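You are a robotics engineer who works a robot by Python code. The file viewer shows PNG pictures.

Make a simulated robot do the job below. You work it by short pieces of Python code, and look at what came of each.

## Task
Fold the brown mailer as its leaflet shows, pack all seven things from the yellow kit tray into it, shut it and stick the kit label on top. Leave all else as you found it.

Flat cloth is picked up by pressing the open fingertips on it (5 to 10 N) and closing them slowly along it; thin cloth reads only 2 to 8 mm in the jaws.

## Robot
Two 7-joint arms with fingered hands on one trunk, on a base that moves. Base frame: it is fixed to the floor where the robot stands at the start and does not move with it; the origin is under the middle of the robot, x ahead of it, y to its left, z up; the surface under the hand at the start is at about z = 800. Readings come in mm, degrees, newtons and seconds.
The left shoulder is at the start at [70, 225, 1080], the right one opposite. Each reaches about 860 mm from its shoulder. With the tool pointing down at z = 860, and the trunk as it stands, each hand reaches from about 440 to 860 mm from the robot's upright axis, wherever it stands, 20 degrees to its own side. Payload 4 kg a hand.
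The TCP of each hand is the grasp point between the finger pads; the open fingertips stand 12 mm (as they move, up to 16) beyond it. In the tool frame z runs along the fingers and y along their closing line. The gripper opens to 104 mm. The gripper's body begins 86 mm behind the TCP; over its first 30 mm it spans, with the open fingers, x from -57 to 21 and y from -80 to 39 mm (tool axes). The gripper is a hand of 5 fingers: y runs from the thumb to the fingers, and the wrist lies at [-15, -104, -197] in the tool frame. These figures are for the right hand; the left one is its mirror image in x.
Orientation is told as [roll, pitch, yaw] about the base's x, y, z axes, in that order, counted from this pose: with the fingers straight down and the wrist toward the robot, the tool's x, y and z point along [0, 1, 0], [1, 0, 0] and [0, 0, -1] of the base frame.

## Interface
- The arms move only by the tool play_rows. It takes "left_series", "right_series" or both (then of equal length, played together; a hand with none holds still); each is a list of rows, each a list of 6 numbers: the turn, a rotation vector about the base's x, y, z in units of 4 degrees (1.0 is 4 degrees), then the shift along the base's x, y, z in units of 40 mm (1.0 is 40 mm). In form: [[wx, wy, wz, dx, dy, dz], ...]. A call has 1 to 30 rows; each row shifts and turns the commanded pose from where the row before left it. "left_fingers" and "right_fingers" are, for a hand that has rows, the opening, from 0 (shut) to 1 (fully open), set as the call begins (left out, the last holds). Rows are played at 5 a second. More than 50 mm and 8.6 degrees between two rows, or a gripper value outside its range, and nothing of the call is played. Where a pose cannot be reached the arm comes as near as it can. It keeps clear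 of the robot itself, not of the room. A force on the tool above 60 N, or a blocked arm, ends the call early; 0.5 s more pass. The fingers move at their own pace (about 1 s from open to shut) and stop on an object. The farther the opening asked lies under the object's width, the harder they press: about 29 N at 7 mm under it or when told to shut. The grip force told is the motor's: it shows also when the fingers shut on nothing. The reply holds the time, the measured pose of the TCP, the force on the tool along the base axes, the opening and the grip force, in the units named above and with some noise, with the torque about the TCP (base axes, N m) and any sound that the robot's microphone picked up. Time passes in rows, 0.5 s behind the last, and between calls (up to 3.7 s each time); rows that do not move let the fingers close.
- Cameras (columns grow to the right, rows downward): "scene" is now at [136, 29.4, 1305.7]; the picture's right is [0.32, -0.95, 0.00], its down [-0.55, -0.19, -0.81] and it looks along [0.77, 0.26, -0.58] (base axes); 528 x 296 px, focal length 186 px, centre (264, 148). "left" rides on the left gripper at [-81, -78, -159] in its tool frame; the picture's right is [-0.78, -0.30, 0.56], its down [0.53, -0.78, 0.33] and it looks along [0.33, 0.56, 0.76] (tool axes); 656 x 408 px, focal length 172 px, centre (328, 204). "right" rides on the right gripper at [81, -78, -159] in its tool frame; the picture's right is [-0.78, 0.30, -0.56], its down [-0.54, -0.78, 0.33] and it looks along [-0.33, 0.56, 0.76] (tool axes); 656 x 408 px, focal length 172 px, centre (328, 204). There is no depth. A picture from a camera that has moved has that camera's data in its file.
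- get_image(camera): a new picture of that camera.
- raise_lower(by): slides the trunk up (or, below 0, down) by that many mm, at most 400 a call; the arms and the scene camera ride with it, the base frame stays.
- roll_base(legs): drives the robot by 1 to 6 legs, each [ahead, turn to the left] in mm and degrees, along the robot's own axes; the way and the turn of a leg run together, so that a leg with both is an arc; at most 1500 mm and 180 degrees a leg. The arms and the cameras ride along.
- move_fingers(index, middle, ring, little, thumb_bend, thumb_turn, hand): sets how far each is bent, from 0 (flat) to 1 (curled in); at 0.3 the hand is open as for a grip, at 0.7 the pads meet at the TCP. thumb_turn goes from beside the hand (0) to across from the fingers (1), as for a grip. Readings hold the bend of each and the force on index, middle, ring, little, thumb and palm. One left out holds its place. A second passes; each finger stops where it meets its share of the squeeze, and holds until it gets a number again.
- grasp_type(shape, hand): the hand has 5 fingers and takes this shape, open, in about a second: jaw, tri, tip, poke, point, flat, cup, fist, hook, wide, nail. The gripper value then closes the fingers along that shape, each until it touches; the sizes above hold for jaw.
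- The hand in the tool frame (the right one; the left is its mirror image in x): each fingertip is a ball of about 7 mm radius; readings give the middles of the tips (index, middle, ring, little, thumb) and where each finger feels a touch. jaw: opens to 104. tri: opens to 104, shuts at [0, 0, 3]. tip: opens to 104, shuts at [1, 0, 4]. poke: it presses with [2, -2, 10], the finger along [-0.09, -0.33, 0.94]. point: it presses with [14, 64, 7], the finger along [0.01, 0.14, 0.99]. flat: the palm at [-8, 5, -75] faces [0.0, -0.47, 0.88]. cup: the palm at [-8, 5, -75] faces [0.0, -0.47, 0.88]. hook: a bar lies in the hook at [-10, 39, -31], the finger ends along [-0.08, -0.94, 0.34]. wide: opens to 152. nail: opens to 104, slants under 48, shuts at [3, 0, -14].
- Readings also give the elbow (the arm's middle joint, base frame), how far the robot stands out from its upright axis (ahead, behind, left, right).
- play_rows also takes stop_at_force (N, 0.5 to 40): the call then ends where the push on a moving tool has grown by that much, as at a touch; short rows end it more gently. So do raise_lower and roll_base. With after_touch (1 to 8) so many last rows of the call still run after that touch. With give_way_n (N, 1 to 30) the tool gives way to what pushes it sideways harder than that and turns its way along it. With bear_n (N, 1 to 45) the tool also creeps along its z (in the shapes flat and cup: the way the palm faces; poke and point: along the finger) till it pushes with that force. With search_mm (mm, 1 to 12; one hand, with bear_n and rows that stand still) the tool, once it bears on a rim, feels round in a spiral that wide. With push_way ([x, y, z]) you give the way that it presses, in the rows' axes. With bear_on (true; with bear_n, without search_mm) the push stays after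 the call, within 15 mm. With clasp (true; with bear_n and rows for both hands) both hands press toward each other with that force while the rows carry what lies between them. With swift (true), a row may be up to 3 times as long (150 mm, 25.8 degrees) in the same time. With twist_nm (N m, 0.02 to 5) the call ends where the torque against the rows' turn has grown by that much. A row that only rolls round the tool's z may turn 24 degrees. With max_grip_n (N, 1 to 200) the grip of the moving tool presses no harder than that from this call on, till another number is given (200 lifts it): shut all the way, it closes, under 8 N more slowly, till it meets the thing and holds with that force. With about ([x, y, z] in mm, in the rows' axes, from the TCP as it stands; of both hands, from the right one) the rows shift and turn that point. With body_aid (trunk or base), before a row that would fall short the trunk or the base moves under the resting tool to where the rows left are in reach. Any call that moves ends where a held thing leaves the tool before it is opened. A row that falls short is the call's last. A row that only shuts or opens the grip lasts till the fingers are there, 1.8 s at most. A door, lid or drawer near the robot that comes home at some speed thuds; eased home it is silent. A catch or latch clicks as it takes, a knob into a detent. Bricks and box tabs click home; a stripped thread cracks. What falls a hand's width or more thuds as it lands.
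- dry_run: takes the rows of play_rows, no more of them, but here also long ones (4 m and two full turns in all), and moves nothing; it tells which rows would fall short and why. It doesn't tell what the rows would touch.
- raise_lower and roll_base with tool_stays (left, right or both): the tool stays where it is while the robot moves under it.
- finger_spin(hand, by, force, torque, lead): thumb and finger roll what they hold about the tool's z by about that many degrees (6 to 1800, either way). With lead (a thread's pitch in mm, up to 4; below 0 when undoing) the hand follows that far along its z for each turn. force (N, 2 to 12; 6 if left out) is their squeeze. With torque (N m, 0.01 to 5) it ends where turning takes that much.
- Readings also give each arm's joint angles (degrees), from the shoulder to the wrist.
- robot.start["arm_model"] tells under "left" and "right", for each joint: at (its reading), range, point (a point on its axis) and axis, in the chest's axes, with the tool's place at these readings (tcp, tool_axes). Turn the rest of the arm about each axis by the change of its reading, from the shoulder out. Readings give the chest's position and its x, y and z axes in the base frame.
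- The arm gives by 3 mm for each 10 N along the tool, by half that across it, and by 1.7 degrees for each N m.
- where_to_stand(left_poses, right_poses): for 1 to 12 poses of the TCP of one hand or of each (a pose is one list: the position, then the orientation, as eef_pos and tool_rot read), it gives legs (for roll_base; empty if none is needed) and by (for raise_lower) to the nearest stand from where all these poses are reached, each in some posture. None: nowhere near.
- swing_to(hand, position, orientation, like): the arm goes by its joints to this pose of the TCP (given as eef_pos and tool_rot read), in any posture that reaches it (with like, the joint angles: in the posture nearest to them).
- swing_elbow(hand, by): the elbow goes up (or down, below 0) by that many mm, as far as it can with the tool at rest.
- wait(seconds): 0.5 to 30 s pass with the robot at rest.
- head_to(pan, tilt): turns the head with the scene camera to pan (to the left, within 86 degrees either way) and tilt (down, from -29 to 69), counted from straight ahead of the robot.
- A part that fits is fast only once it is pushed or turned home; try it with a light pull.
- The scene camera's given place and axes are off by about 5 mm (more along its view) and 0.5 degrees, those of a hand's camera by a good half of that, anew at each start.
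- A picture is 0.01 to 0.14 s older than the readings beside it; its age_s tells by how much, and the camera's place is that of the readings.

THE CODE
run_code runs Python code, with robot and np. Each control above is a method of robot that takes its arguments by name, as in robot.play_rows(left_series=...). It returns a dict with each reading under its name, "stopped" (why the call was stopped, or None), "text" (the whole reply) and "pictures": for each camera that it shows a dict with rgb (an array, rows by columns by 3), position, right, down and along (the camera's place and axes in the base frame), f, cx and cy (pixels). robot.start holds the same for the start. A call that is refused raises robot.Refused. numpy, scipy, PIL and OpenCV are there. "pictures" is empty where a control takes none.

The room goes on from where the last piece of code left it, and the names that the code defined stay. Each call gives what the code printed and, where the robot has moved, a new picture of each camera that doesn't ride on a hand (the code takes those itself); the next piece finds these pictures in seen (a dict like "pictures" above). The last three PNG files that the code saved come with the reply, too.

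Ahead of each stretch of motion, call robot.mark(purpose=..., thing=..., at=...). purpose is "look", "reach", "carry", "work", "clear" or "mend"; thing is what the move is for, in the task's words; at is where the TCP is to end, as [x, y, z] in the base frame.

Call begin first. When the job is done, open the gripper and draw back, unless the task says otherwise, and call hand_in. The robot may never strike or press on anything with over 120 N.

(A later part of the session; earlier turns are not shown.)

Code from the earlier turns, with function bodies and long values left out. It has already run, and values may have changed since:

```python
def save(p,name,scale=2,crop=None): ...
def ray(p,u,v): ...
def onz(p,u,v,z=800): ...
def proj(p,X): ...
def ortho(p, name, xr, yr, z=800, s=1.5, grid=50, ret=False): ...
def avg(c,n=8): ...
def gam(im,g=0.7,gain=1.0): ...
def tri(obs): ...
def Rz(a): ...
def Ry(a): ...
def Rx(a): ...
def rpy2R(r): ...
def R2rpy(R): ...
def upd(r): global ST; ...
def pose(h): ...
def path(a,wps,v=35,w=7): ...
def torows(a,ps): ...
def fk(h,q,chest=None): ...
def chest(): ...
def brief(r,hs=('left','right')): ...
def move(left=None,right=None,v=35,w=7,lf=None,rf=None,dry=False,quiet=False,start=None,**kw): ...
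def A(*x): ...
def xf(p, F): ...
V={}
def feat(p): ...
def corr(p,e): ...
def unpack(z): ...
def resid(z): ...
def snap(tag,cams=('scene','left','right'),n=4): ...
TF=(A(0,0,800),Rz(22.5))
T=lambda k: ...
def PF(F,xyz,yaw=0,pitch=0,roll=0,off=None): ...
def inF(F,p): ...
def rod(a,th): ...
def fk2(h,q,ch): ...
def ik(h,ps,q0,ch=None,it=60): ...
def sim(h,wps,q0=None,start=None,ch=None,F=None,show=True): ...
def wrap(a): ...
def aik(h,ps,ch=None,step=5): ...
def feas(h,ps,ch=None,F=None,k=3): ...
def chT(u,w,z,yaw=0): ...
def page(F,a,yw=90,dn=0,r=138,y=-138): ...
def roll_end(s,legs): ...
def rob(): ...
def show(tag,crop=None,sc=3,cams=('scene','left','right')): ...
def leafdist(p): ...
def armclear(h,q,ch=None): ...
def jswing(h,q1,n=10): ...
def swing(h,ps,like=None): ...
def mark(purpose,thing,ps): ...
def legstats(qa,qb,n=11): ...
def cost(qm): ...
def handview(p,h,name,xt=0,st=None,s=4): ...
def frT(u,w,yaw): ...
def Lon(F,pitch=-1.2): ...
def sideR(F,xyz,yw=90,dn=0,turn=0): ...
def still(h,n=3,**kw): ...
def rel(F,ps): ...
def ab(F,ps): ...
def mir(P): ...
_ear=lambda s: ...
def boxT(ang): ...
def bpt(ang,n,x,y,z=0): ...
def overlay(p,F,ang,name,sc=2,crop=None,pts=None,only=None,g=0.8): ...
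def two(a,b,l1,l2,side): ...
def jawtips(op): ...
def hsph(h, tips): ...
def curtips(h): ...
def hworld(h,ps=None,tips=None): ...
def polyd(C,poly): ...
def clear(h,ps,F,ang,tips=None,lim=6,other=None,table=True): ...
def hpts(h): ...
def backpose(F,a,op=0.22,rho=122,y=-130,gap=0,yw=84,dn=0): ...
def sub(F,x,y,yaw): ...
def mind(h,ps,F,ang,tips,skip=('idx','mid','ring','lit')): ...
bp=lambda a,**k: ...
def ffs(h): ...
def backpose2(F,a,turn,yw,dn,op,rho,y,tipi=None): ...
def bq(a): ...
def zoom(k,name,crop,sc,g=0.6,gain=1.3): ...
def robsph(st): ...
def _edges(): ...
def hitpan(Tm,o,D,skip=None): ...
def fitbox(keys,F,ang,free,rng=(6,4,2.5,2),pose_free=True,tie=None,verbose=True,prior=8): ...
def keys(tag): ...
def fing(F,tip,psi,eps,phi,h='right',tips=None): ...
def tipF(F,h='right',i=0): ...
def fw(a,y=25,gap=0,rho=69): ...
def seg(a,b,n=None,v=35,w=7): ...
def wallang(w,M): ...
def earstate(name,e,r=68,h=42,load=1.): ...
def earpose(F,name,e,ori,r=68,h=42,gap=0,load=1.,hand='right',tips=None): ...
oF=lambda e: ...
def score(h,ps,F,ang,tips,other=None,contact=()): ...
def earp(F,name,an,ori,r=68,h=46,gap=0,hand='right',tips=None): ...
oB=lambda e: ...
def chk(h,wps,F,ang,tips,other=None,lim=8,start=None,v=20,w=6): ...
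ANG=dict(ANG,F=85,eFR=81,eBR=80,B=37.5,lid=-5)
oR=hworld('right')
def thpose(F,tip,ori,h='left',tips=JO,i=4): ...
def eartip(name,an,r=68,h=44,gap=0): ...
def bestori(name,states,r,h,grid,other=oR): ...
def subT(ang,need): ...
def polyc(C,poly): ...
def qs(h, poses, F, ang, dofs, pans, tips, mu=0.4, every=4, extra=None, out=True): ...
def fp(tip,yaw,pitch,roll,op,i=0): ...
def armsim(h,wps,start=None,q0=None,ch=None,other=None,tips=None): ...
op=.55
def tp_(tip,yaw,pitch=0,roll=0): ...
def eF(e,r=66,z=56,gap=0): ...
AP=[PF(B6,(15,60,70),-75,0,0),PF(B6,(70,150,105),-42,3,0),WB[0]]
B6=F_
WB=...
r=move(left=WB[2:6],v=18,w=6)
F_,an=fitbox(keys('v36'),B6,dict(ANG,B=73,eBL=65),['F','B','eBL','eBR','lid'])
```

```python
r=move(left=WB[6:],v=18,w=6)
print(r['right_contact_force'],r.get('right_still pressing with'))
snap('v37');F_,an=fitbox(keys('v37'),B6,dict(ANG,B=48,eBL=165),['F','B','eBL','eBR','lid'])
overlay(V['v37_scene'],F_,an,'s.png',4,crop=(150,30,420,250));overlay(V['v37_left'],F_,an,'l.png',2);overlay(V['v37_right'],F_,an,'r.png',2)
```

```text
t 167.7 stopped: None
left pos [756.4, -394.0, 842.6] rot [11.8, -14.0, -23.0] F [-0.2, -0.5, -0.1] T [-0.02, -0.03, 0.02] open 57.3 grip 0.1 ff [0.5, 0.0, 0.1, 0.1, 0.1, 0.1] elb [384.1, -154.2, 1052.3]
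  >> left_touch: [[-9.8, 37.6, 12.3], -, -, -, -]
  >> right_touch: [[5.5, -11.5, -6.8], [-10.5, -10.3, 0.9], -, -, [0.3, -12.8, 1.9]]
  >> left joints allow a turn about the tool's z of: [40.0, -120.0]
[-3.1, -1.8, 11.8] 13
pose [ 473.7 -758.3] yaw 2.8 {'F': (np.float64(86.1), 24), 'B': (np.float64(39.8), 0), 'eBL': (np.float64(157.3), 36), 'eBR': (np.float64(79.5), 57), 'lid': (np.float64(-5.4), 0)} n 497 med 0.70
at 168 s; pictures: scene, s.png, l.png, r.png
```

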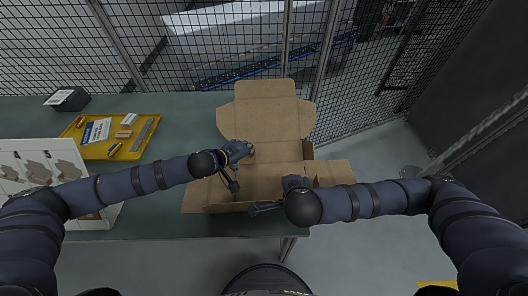

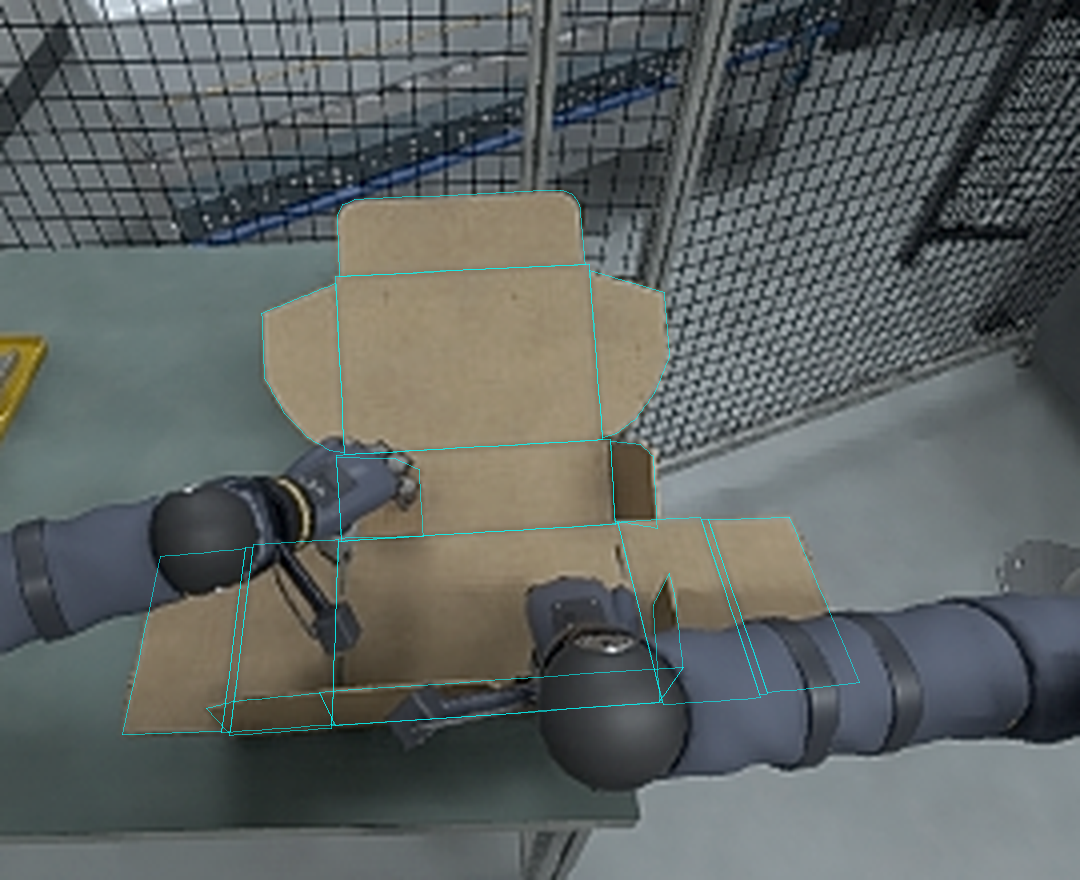

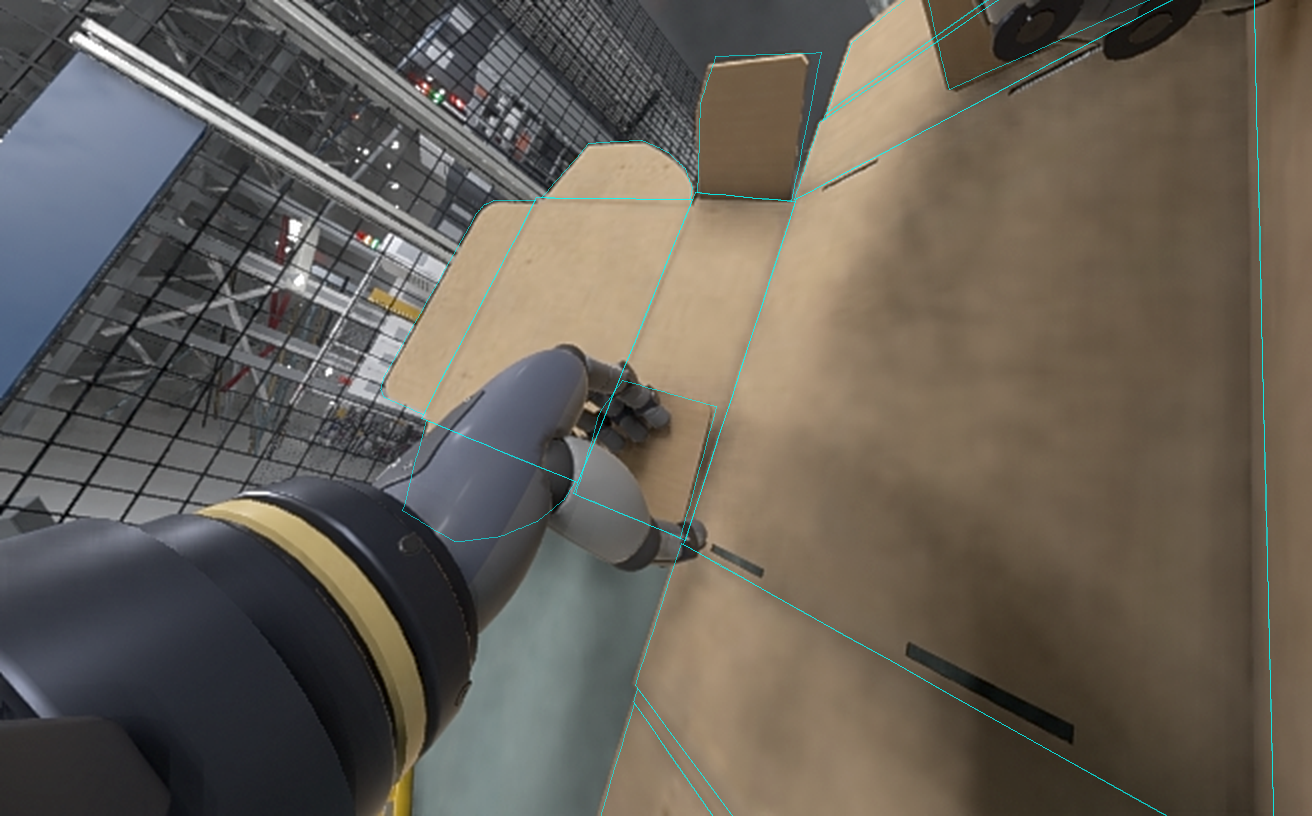

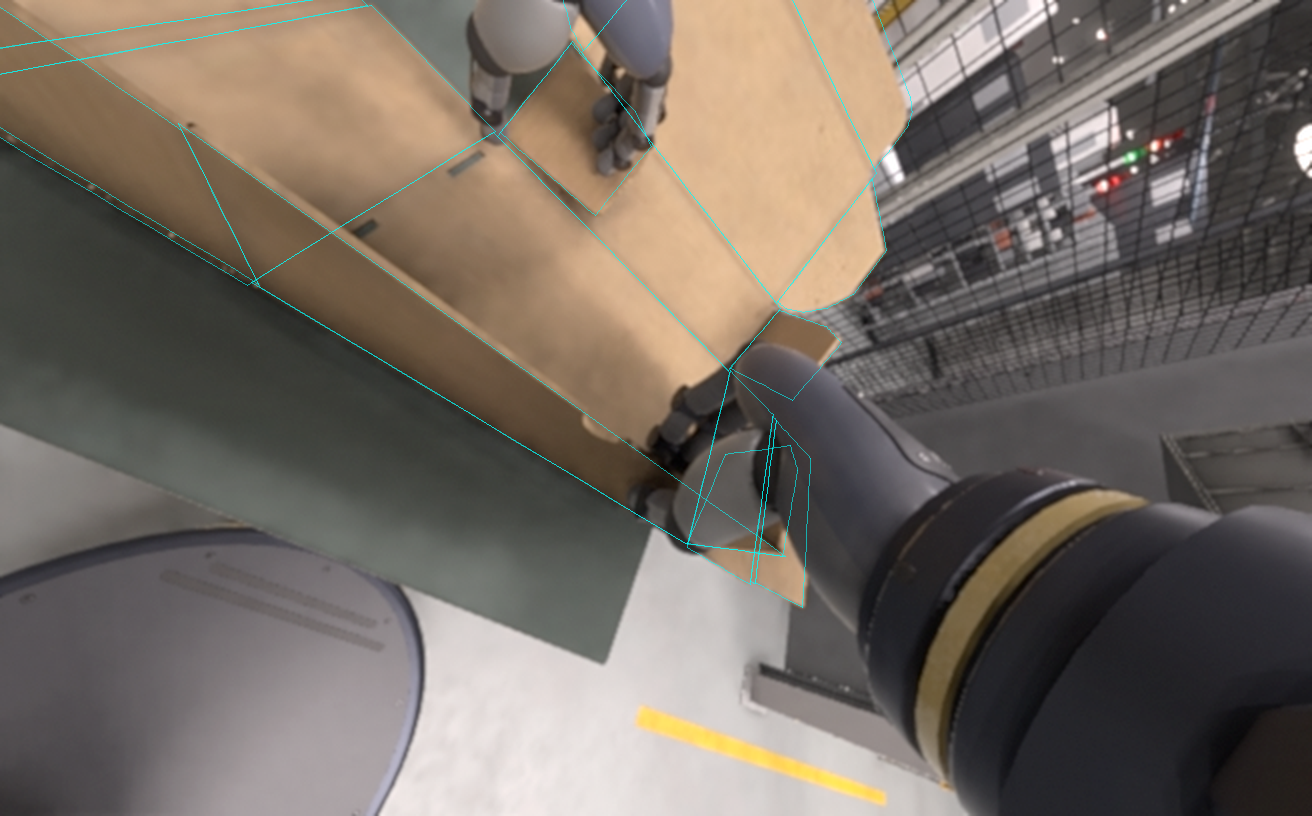

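```python
B6=F_
p,R=pose('left');nB=B6[1]@A(np.sin(np.radians(40)),0,-np.cos(np.radians(40)))
W1=[(p+nB*16,R)]
def eF(e,r=66,z=56,gap=0):
    p=eartip('eFL',dict(ANG,F=86,eFL=e),r,50,gap);p[2]=z;return p
WF=[tp_(eF(0,z=98,gap=10),-52,-16),tp_(eF(0,gap=8),-50,-12)]+[tp_(eF(e),y,p_,r_) for e,y,p_,r_ in ((10,-50,-10,0),(35,-56,-10,0),(60,-64,-12,0),(85,-72,-16,0),(110,-76,-22,-3),(135,-76,-28,-8),(152,-74,-32,-12),(170,-72,-34,-15))]
UP=[(p-nB*75,R),PF(B6,(-35,160,120),-52,-16,4)]
an=dict(ANG,F=86,B=38,eBL=86)
chk('left',UP[1:]+WF[:2],B6,an,jawtips(op),oR,lim=10,start=UP[0])
armsim('left',W1+UP+WF,other=oR,tips=jawtips(op))
lg=qs('left',path(WF[0],WF[1:],v=3,w=1.5),B6,an,{'eFL':(0.05,0,48,None)},['F','eFL','eBL','B'],jawtips(op),every=8)
print(clear('left',WF[-1],B6,dict(an,eFL=169),jawtips(op),lim=15,other=oR))
```

```text
seg 0 [ 18. 113. 104.] cam/other cam:25
   seg 2 [-91. 174.  96.] th/eFL:9
   seg 2 [-90. 174.  81.] th/eFL:8
   seg 2 [-89. 174.  66.] th/eFL:8
left err 0/0 q [ 50.  44. -80. 110.  17. -42.  38.] elb [ 296. -293.  250.] wr [ 436. -565.  195.] leaf 100 oth 67
left err 0/0 q [ 52.  49. -78. 128.  19. -55.  41.] elb [ 287. -270.  272.] wr [ 377. -568.  265.] leaf 103 oth 12
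left err 0/0 q [ 50.  71. -78. 139.  29. -37.  38.] elb [ 205. -202.  331.] wr [ 331. -482.  281.] leaf 132 oth 29
left err 15/15 q [ 51.  79. -88. 141.  28. -24.  38.] elb [ 170. -187.  358.] wr [ 300. -452.  263.] leaf 182 oth 91
left err 0/6 q [ 46.  73. -88. 140.  15. -34.  48.] elb [ 186. -196.  331.] wr [ 290. -474.  238.] leaf 182 oth 96
left err 0/0 q [ 50.  71. -89. 137.  23. -35.  43.] elb [ 202. -201.  330.] wr [ 314. -477.  241.] leaf 169 oth 102
left err 0/0 q [ 58.  68. -92. 131.  37. -30.  29.] elb [ 225. -209.  334.] wr [ 351. -477.  241.] leaf 149 oth 101
left err 0/0 q [ 66.  64. -98. 125.  52. -24.  14.] elb [ 253. -221.  340.] wr [ 384. -483.  238.] leaf 131 oth 102
left err 0/0 q [  74.   59. -107.  120.   71.  -15.   -5.] elb [ 283. -236.  352.] wr [ 408. -492.  230.] leaf 120 oth 98
left err 0/0 q [  72.   55. -106.  115.  108.  -12.  -43.] elb [ 295. -247.  342.] wr [ 423. -500.  215.] leaf 111 oth 73
left err 0/0 q [ 58.  54. -91. 113. 122. -17. -59.] elb [ 281. -252.  298.] wr [ 424. -508.  197.] leaf 106 oth 52
left err 0/0 q [ 50.  54. -84. 113. 128. -18. -66.] elb [ 267. -254.  275.] wr [ 416. -511.  183.] leaf 106 oth 39
left err 0/0 q [ 46.  54. -82. 114. 131. -17. -68.] elb [ 257. -254.  263.] wr [ 400. -515.  175.] leaf 112 oth 30
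0 [0.] 
8 [0.] 
16 [0.] 
24 [18.] th/eFL 0.8N (-145,200) n-1.0
32 [40.] th/eFL 0.8N (-144,200) n-1.0
40 [60.] th/eFL 0.7N (-142,201) n-1.0
48 [80.] th/eFL 0.8N (-142,200) n-1.0
56 [100.] th/eFL 0.8N (-142,200) n-1.0
64 [120.] th/eFL 0.9N (-142,200) n-1.0
72 [139.] th/eFL 0.9N (-143,201) n-1.0
80 [159.] th/eFL 0.9N (-144,200) n-1.0
84 [169.] th/eFL 0.8N (-145,201) n-1.0
th/eFL:-0 thP/eFL:7 thP/F:11 th/F:12
at 168 s; pictures: none, as the robot has not moved
```

```python
UP=[(p+B6[1]@A(-22,10,68),B6[1]@Rz(-4)@B6[1].T@R),PF(B6,(-30,165,122),-52,-16,4)]
chk('left',UP[1:]+WF[:2],B6,an,jawtips(op),oR,lim=6,start=UP[0])
d=move(left=W1+UP+WF[:2],v=28,dry=True)
if 'every row' in d['text']:
    r=move(left=W1,v=10,quiet=True);print(r['left_contact_force'],r['left_finger forces'])
    mark('reach','front left ear of the mailer',WF[1])
    r=move(left=UP+WF[:2],v=28)
    print(r['right_contact_force'],r.get('right_still pressing with'),r['left_joint angles'])
    snap('v38');F_,an=fitbox(keys('v38'),B6,dict(ANG,B=40,eBL=86),['F','B','eBL','eBR','lid'])
    overlay(V['v38_scene'],F_,an,'s.png',4,crop=(150,30,420,250));overlay(V['v38_left'],F_,an,'l.png',2)
```

```text
14 left hand would fall short: row 12 (row 12: joint 4 at its end (1 is at the shoulder); short by 8.0 mm and 0.0 degrees; another posture of the arm reaches the last pose; with body_aid the robot looks for a place from which the rows are in reach)
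left fingertips at the last pose, as now bent (base frame): [[602.0, -420.0, 870.0], [610.0, -405.0, 870.0], [617.0, -390.0, 874.0], [622.0, -376.0, 887.0], [541.0, -385.0, 856.0]]
at 168 s; pictures: scene
```

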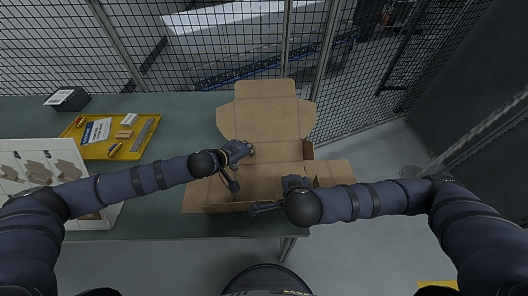

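```python
WF=[tp_(eF(0,z=98,gap=10),-54,-12,-8),tp_(eF(0,gap=8),-52,-10,-6)]+[tp_(eF(e),y,p_,r_) for e,y,p_,r_ in ((10,-52,-10,-5),(35,-56,-10,-3),(60,-64,-12,0),(85,-72,-16,0),(110,-76,-22,-3),(135,-76,-28,-8),(152,-74,-32,-12),(171,-72,-34,-15))]
UP=[(p+B6[1]@A(-22,10,68),B6[1]@Rz(-4)@B6[1].T@R),PF(B6,(-30,165,120),-53,-13,-2)]
chk('left',UP[1:]+WF[:2],B6,an,jawtips(op),oR,lim=7,start=UP[0])
d=move(left=W1+UP+WF[:2],v=28,dry=True)
if 'every row' in d['text']:
    r=move(left=W1,v=10,quiet=True);print(r['left_contact_force'],r['left_finger forces'])
    mark('reach','front left ear of the mailer',WF[1])
    r=move(left=UP+WF[:2],v=28)
    print(r['right_contact_force'],r.get('right_still pressing with'),r['left_joint angles'])
    snap('v38');F_,an=fitbox(keys('v38'),B6,dict(ANG,B=40,eBL=86),['F','B','eBL','eBR','lid'])
    overlay(V['v38_scene'],F_,an,'s.png',4,crop=(150,30,420,250));overlay(V['v38_left'],F_,an,'l.png',2)
```

```text
14 every row is in reach
left fingertips at the last pose, as now bent (base frame): [[601.0, -423.0, 868.0], [610.0, -408.0, 866.0], [618.0, -393.0, 869.0], [625.0, -378.0, 880.0], [541.0, -385.0, 856.0]]
[-0.6, -0.2, 1.0] [0.1, 0.7, 0.0, 0.1, 0.0, 0.0]
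t 171.7 stopped: None
left pos [574.1, -401.3, 862.9] rot [-6.2, -10.1, -26.5] F [-0.1, -0.1, 0.4] T [-0.01, 0.02, 0.0] open 56.8 grip 0.1 ff [0.0, 0.0, 0.0, 0.1, 0.0, 0.0] elb [250.3, -110.4, 1133.1]
  >> right_touch: [[5.1, -11.1, -8.3], [-10.6, -10.3, 1.1], -, -, [0.0, -12.8, 1.8]]
  >> left joints allow a turn about the tool's z of: [10.0, -30.0]
[-2.5, -1.8, 12.2] 13 [44.8, 73.6, -83.7, 135.7, 35.6, -28.4, 32.4]
pose [ 473.6 -758.1] yaw 2.9 {'F': (np.float64(85.7), 40), 'B': (np.float64(33.4), 0), 'eBL': (np.float64(86.6), 41), 'eBR': (np.float64(79.6), 63), 'lid': (np.float64(-6.0), 0)} n 570 med 0.69
at 172 s; pictures: scene, s.png, l.png
```

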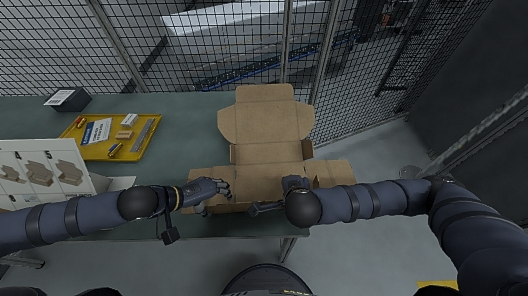

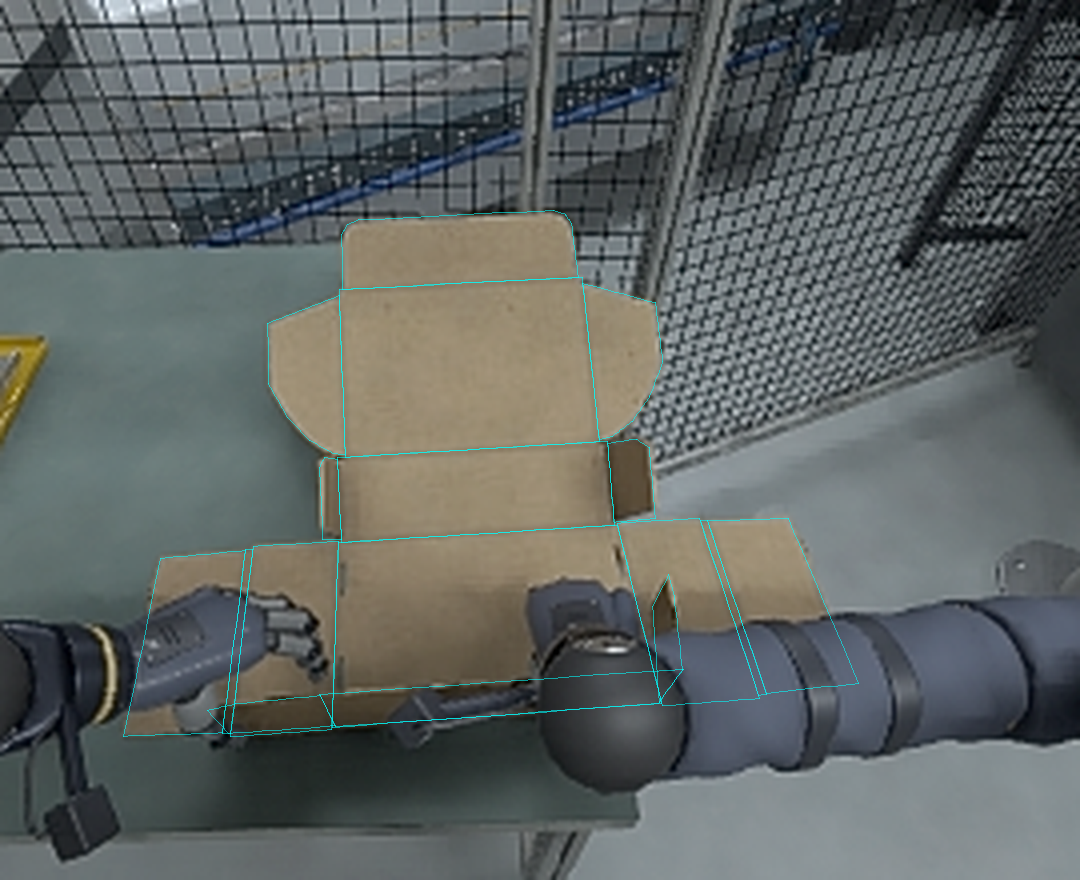

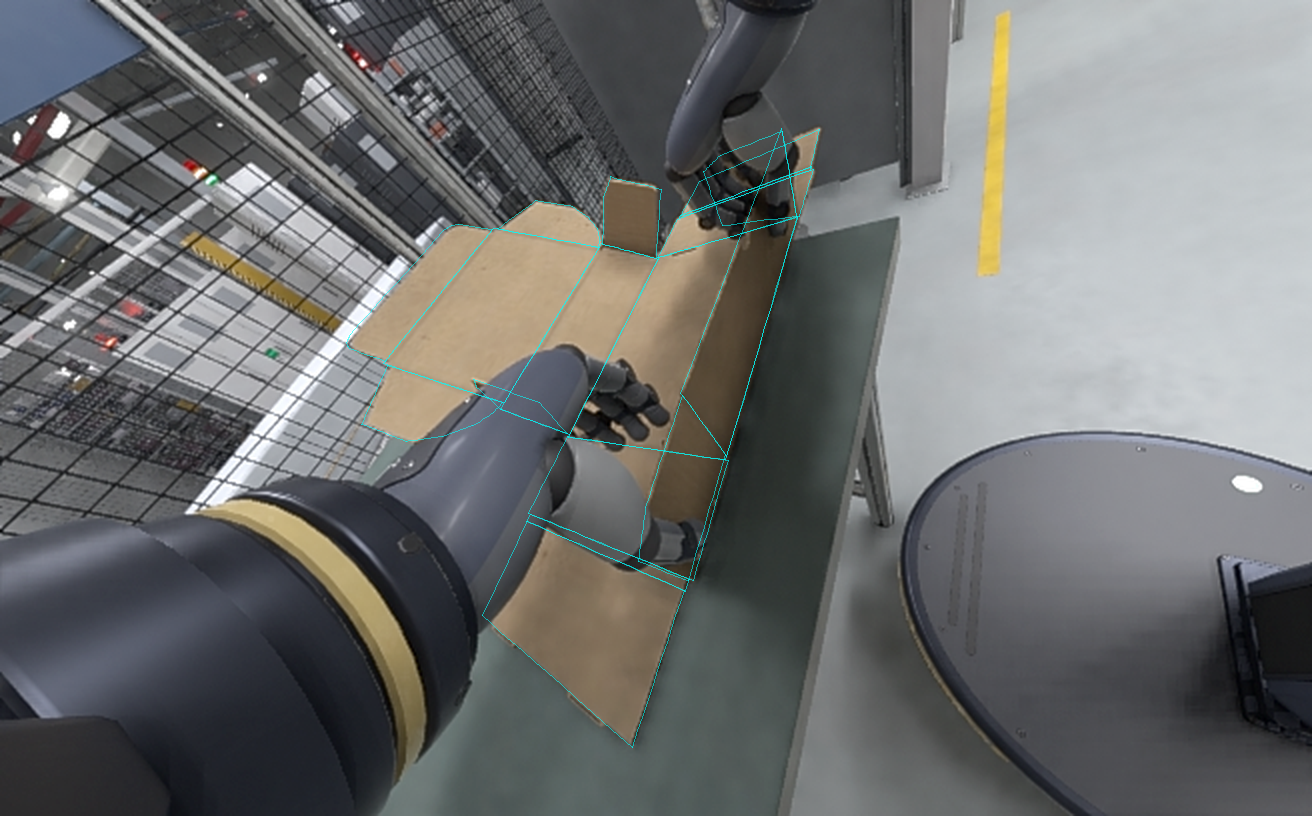

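```python
ANG=dict(an)
d=move(left=WF[2:],v=18,w=6,dry=True)
if 'every row' in d['text']:
    mark('work','front left ear of the mailer',WF[-1])
    r=move(left=WF[2:],v=18,w=6)
    print(r['right_contact_force'],r.get('right_still pressing with'),r['left_joint angles'])
    snap('v39');F_,an=fitbox(keys('v39'),B6,dict(ANG,eFL=168),['F','B','eFL','eBL'])
    overlay(V['v39_scene'],F_,an,'s.png',4,crop=(150,30,420,250));overlay(V['v39_left'],F_,an,'l.png',2);overlay(V['v39_right'],F_,an,'r.png',2)
```

```text
16 every row is in reach
left fingertips at the last pose, as now bent (base frame): [[665.0, -534.0, 898.0], [678.0, -524.0, 894.0], [691.0, -513.0, 894.0], [702.0, -498.0, 902.0], [628.0, -486.0, 857.0]]
t 176.1 stopped: None
left pos [647.4, -505.4, 879.4] rot [-14.9, -33.8, -46.7] F [0.7, 0.3, -0.2] T [0.03, -0.01, 0.0] open 55.7 grip 0.0 ff [0.0, 0.0, 0.1, 0.1, 0.0, 0.1] elb [331.3, -138.3, 1056.7]
  >> right_touch: [[8.1, -6.1, 0.0], [-6.3, -9.7, 7.2], -, -, [1.2, -21.1, -22.9]]
  >> left joints allow a turn about the tool's z of: [180.0, -10.0]
[2.4, 1.2, 12.0] 13 [42.8, 53.9, -78.6, 115.3, 124.8, -18.2, -63.3]
pose [ 470.2 -771.3] yaw 0.6 {'F': (np.float64(87.3), 7), 'B': (np.float64(32.9), 0), 'eFL': (np.float64(167.7), 3), 'eBL': (np.float64(82.9), 8)} n 51 med 0.47
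at 176 s; pictures: scene, s.png, l.png, r.png
```

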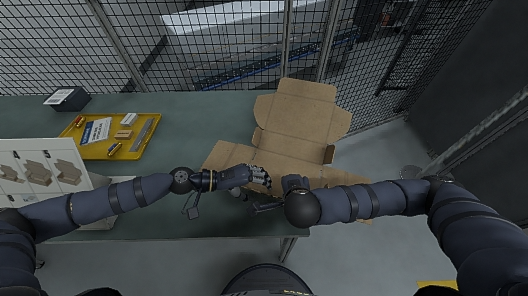

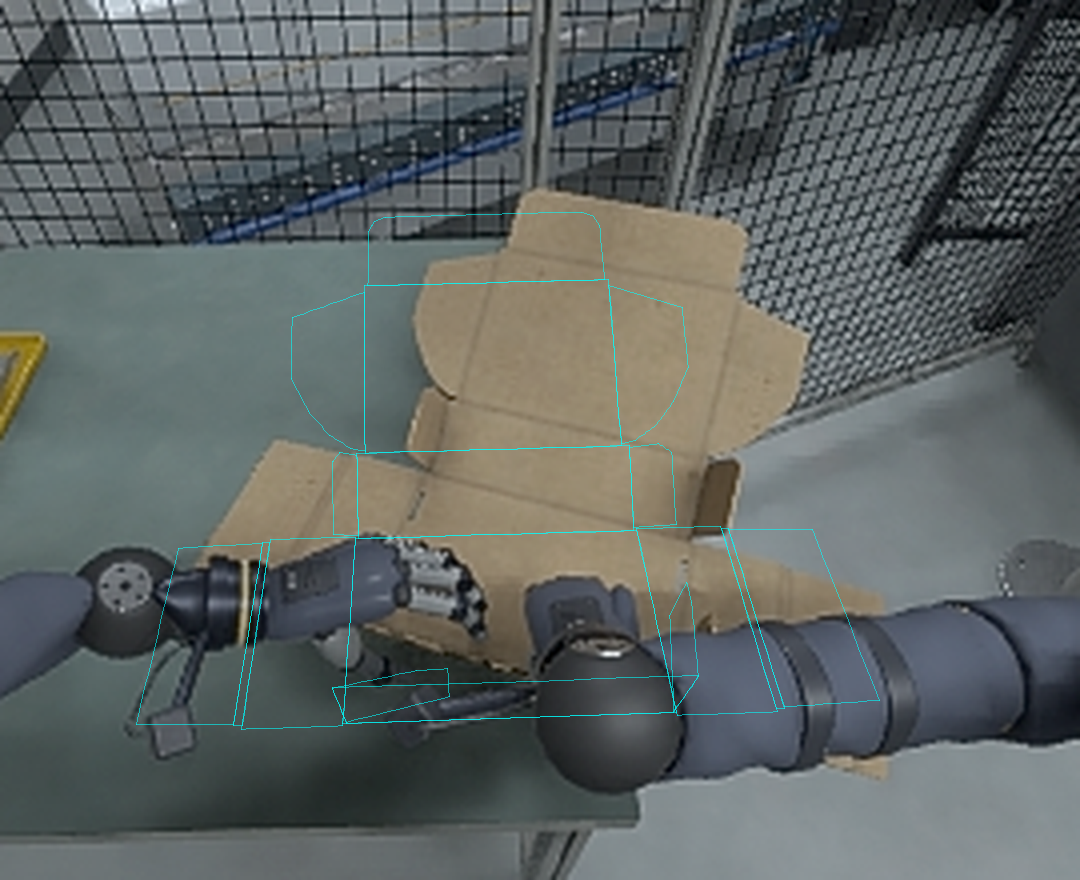

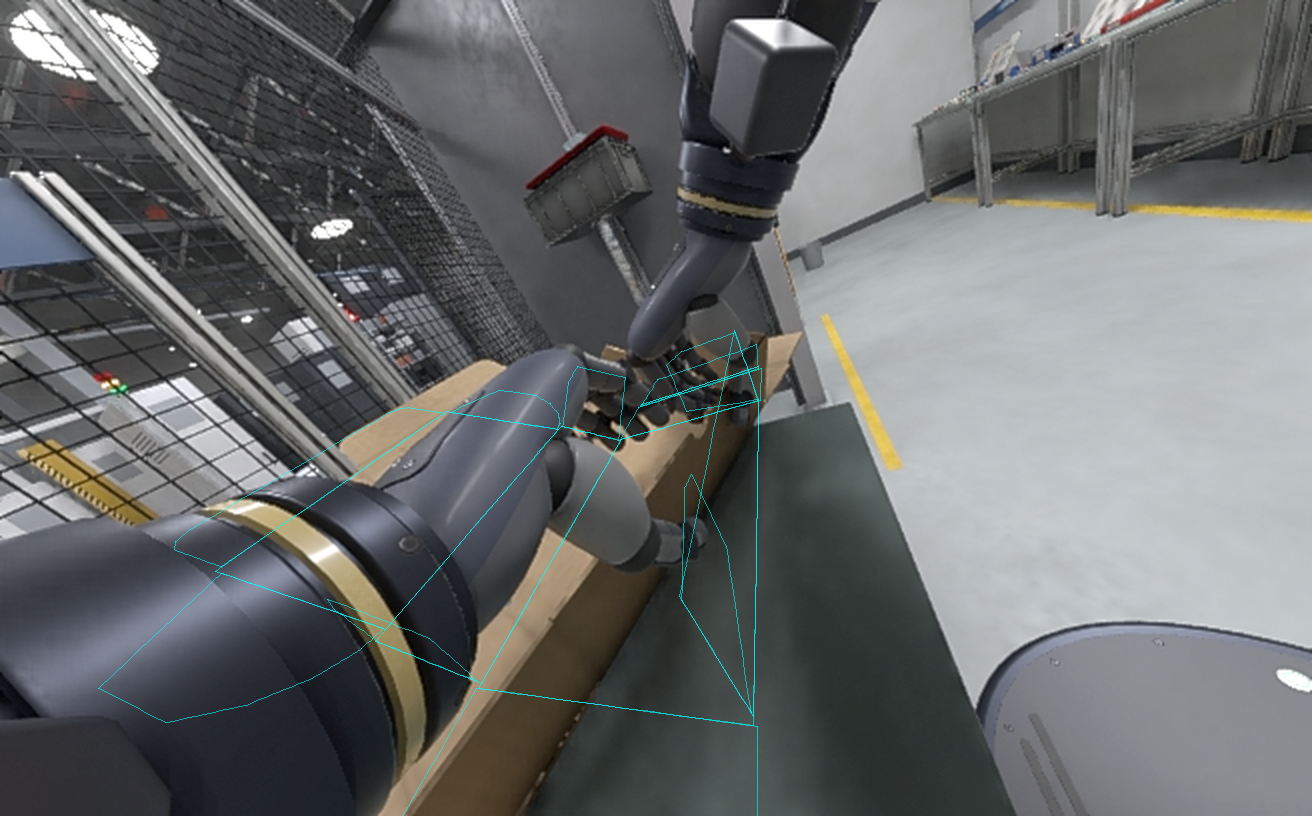

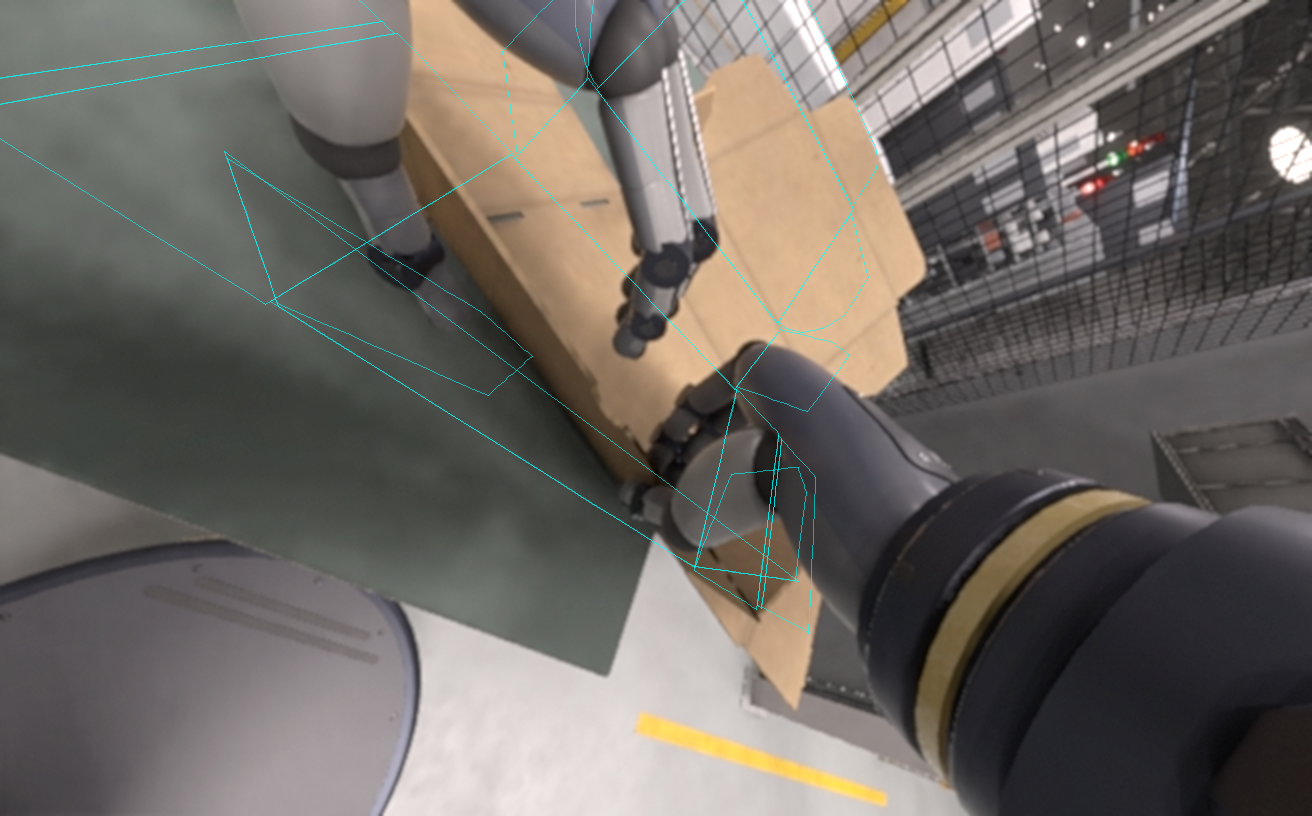

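```python
sc_=xf(V['v39_scene'],TF)
pp=[onz(sc_,(150+x/4,30+y/4),2) for x,y in ((275,441),(431,470),(692,538),(883,600))]
print(np.round(pp))
```

```text
Traceback (most recent call last):
  File "code92", line 3, in <module>
    pp=[onz(sc_,(150+x/4,30+y/4),2) for x,y in ((275,441),(431,470),(692,538),(883,600))]
        ~~~^^^^^^^^^^^^^^^^^^^^^^^^
  File "code2", line 8, in onz
    d=ray(p,u,v); t=(z-p['position'][2])/d[2]
  File "code2", line 5, in ray
    d=p['along']+p['right']*(u-p['cx'])/p['f']+p['down']*(v-p['cy'])/p['f']
                             ~^~~~~~~~
TypeError: unsupported operand type(s) for -: 'tuple' and 'float'
at 176 s; pictures: none, as the robot has not moved
```

```python
pp=np.array([onz(sc_,150+x/4,30+y/4,2) for x,y in ((275,441),(431,470),(692,538),(883,600))])
print(np.round(pp))
d=pp[1]-pp[2];yw=np.degrees(np.arctan2(d[1],d[0]))-90;c=(pp[1]+pp[2])/2-Rz(yw)@A(91,0,0);print(yw,c)
F0=frT(c[0],c[1],yw)
F_,an=fitbox(keys('v39'),F0,dict(ANG,F=62,eFL=0),['F','B','eFL','eBL','eBR','lid'],rng=(10,6,4,2.5,2))
overlay(V['v39_scene'],F_,an,'s.png',4,crop=(150,30,420,250));overlay(V['v39_left'],F_,an,'l.png',2);overlay(V['v39_right'],F_,an,'r.png',2)
print(ST['right_fingertips'],ST['right_finger forces'],ST['right_torque'],[np.round(tipF(F_,'right',i)) for i in range(5)],[np.round(tipF(F_,'left',i)) for i in range(5)])
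```

```text
[[  688.  -537.     2.]
 [  643.  -706.     2.]
 [  552.  -960.     2.]
 [  480. -1119.     2.]]
-19.843916966288376 [ 511.93 -802.17    2.  ]
pose [ 507.8 -799.6] yaw -19.7 {'F': (np.float64(66.4), 43), 'B': (np.float64(31.8), 0), 'eFL': (np.float64(-6.7), 7), 'eBL': (np.float64(85.0), 34), 'eBR': (np.float64(78.4), 32), 'lid': (np.float64(-3.6), 0)} n 415 med 0.49
[[4.8, -2.9, -7.1], [-10.5, -7.3, -0.6], [-26.6, -0.8, -0.4], [-43.4, 1.7, -11.6], [3.3, -17.2, 2.0]] [16.8, 8.3, 0.0, 0.0, 18.6, 0.0] [0.0, -0.16, -0.09] [array([-104.,  -43.,   57.]), array([-102.,  -60.,   52.]), array([-90., -72.,  54.]), array([-83., -85.,  68.]), array([-117.,  -51.,   48.])] [array([-111.,   17.,   98.]), array([-97.,  27.,  93.]), array([-83.,  37.,  93.]), array([-72.,  51., 102.]), array([-145.,   66.,   55.])]
at 176 s; pictures: s.png, l.png, r.png
```

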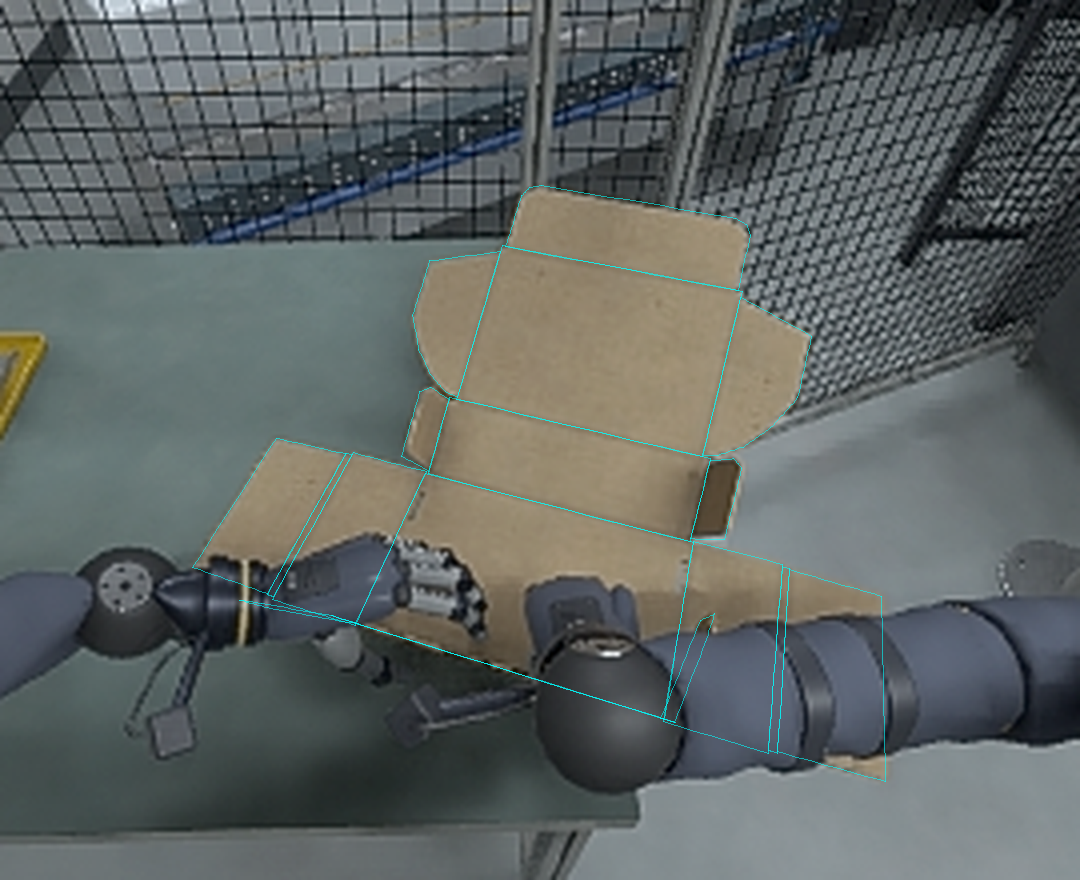

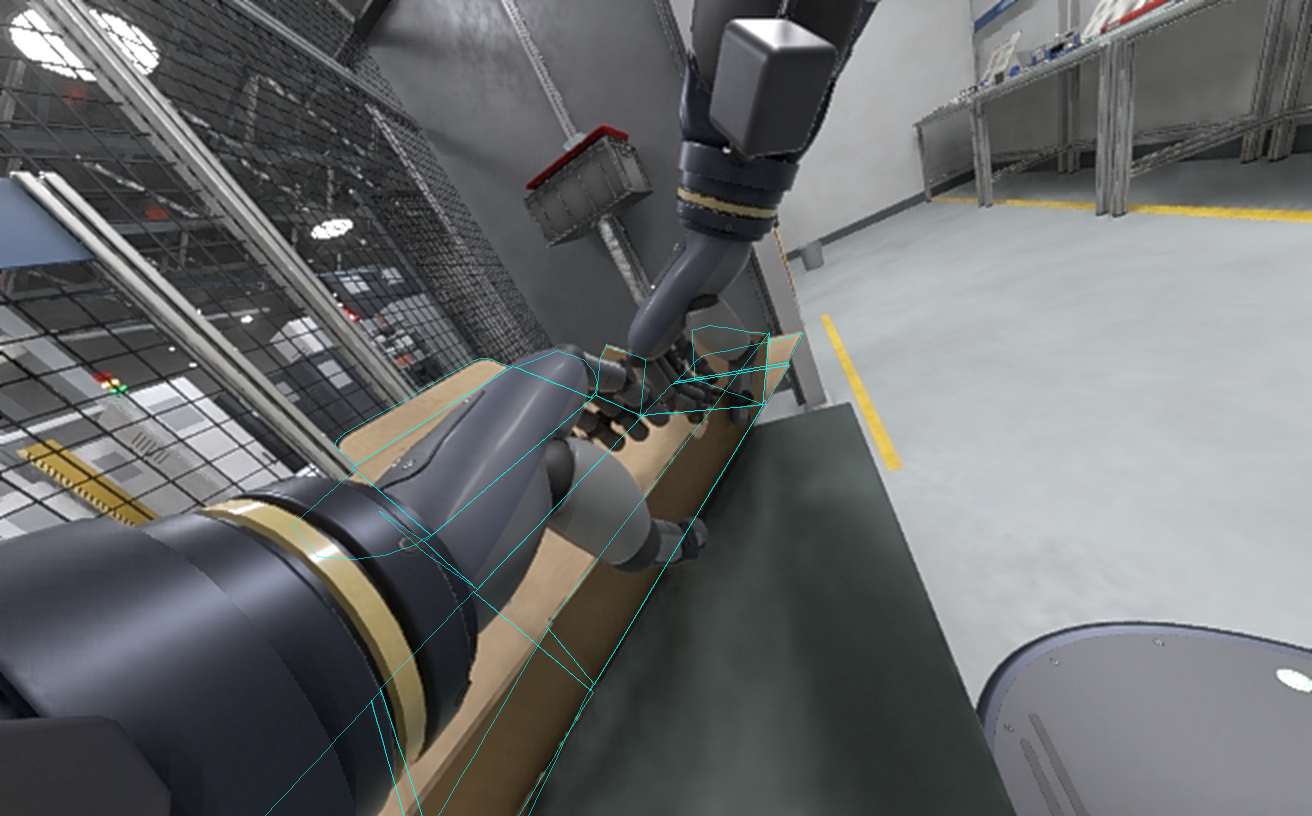

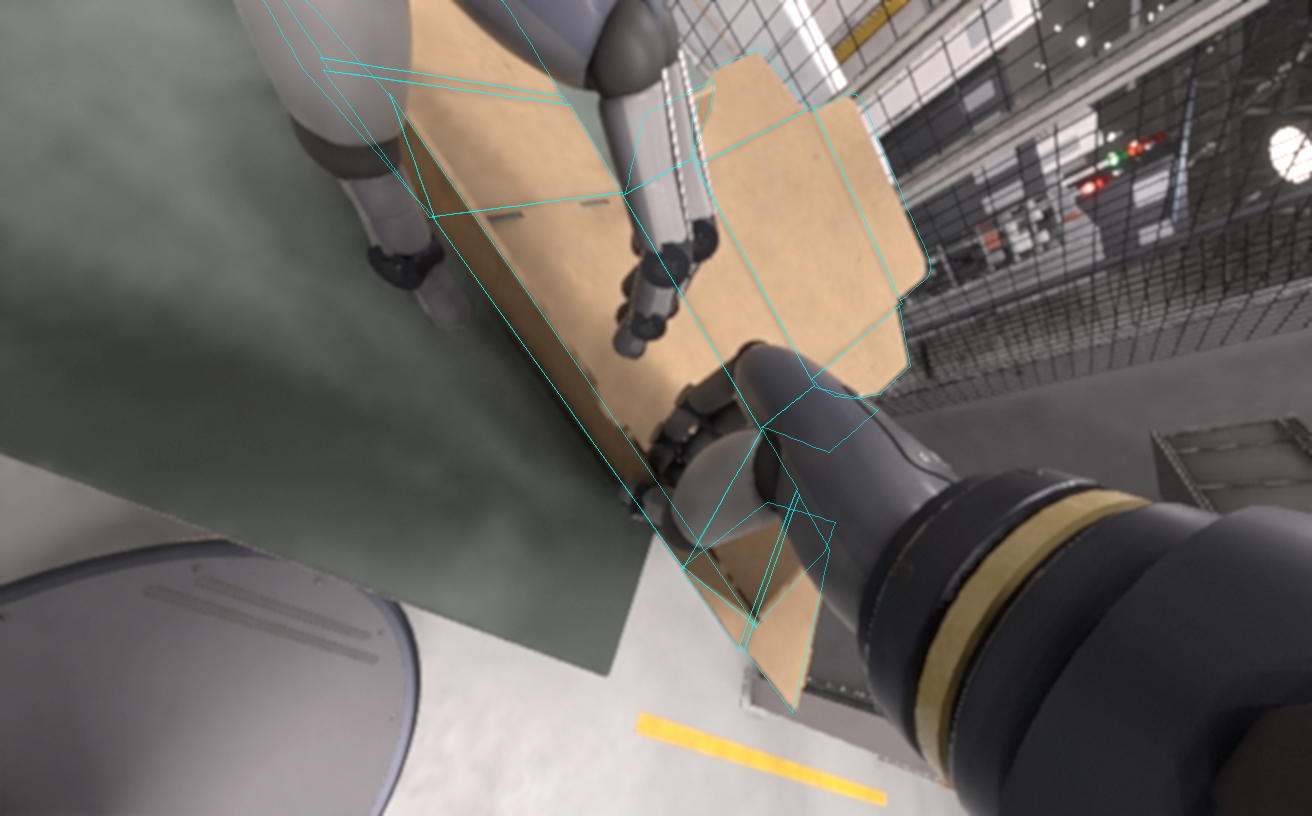

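```python
B7=F_;ANG=dict(an,eFL=2)
oR=hworld('right')
def earpinch(F,an,name='eFL',r=52,h=52,dz=0):
    Re,te=boxT(an)[name];Rt=Re@np.array([[0,0,1],[1,0,0],[0,1,0]],float)
    return ab(F,(bpt(an,name,-(91+h),135+r,dz),Rt))
G0=earpinch(B7,ANG)
W=[PF(B7,(-128,125,88),-28,-28,-6),earpinch(B7,ANG,h=66,r=40),G0]
chk('left',W,B7,ANG,jawtips(.55),oR,lim=9)
TW=[earpinch(B7,dict(ANG,eFL=e)) for e in (15,30,45,60,75,90,102)]
armsim('left',W+TW,other=oR,tips=jawtips(.2))
for e,ps in zip((15,30,45,60,75,90,102),TW): print(e,clear('left',ps,B7,dict(ANG,eFL=e),jawtips(0.03),lim=8,other=oR))
d=move(left=W+TW,v=25,w=7,dry=True)
```

```text
left err 0/0 q [  86.   61. -132.  130.  137.   26.  -63.] elb [ 277. -226.  383.] wr [ 332. -479.  211.] leaf 118 oth 51
left err 0/0 q [  82.   52. -134.  134.  158.   64.  -70.] elb [ 314. -256.  365.] wr [ 300. -520.  201.] leaf 136 oth 37
left err 0/0 q [  81.   53. -134.  131.  156.   61.  -69.] elb [ 311. -253.  363.] wr [ 310. -510.  189.] leaf 135 oth 48
left err 0/0 q [  87.   54. -137.  129.  154.   49.  -74.] elb [ 311. -251.  385.] wr [ 333. -496.  196.] leaf 136 oth 55
left err 0/0 q [  94.   52. -141.  125.  152.   35.  -80.] elb [ 317. -255.  408.] wr [ 362. -487.  207.] leaf 134 oth 75
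left err 0/0 q [  99.   49. -143.  122.  149.   23.  -84.] elb [ 329. -266.  429.] wr [ 392. -486.  219.] leaf 130 oth 94
left err 0/0 q [ 102.   45. -143.  118.  145.   11.  -87.] elb [ 342. -282.  445.] wr [ 421. -493.  232.] leaf 130 oth 114
left err 0/0 q [ 104.   42. -141.  114.  141.    0.  -90.] elb [ 355. -299.  455.] wr [ 446. -508.  245.] leaf 134 oth 113
left err 0/0 q [ 104.   37. -139.  111.  137.  -10.  -94.] elb [ 369. -318.  461.] wr [ 467. -531.  256.] leaf 145 oth 99
left err 0/0 q [ 104.   34. -137.  108.  135.  -18.  -98.] elb [ 380. -337.  465.] wr [ 479. -552.  264.] leaf 158 oth 82
15 idx/eFL:1 mid/eFL:1 th/eFL:1 ring/eFL:2 lit/eFL:5
30 mid/eFL:1 idx/eFL:1 th/eFL:1 ring/eFL:2 lit/eFL:5
45 idx/eFL:1 mid/eFL:1 th/eFL:1 ring/eFL:2 lit/eFL:5
60 idx/eFL:1 mid/eFL:1 th/eFL:1 ring/eFL:2 lit/eFL:5
75 idx/eFL:1 mid/eFL:1 th/eFL:1 ring/eFL:2 lit/eFL:5
90 mid/eFL:1 idx/eFL:1 th/eFL:1 ring/eFL:2 lit/eFL:5
102 mid/eFL:1 idx/eFL:1 th/eFL:1 ring/eFL:2 lit/eFL:5
29 every row is in reach
left fingertips at the last pose, as now bent (base frame): [[696.0, -459.0, 860.0], [712.0, -461.0, 867.0], [726.0, -465.0, 877.0], [734.0, -469.0, 895.0], [712.0, -388.0, 870.0]]
at 176 s; pictures: scene
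```

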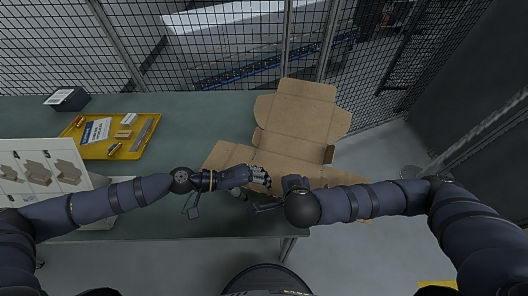

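```python
mark('mend','front left ear of the mailer',G0)
r=move(left=W,v=28,w=7)
print(r['right_contact_force'],r.get('right_still pressing with'),r['left_joint angles'])
snap('v40');F_,an=fitbox(keys('v40'),B7,ANG,['F','B','eFL','eBL'])
overlay(V['v40_scene'],F_,an,'s.png',4,crop=(150,30,420,250));overlay(V['v40_left'],F_,an,'l.png',2);overlay(V['v40_right'],F_,an,'r.png',2)
```

```text
t 178.6 stopped: None
left pos [657.4, -364.2, 849.8] rot [0.9, -23.5, 0.3] F [-0.3, -0.8, 0.3] T [0.01, -0.03, -0.02] open 55.7 grip 0.0 ff [0.1, 0.0, 0.0, 0.0, 0.0, 0.1] elb [367.4, -112.0, 1146.4]
  >> right_touch: [[8.1, -5.7, 0.7], [-5.3, -10.5, 7.1], -, -, [1.0, -20.9, -23.2]]
  >> left joints allow a turn about the tool's z of: [290.0, -110.0]
[0.5, 0.7, 12.1] 13 [76.1, 55.4, -127.6, 130.7, 156.7, 59.2, -73.2]
pose [ 507.3 -800.3] yaw -19.7 {'F': (np.float64(66.6), 57), 'B': (np.float64(31.8), 0), 'eFL': (np.float64(-3.6), 45), 'eBL': (np.float64(85.6), 86)} n 606 med 0.53
at 179 s; pictures: scene, s.png, l.png, r.png
```

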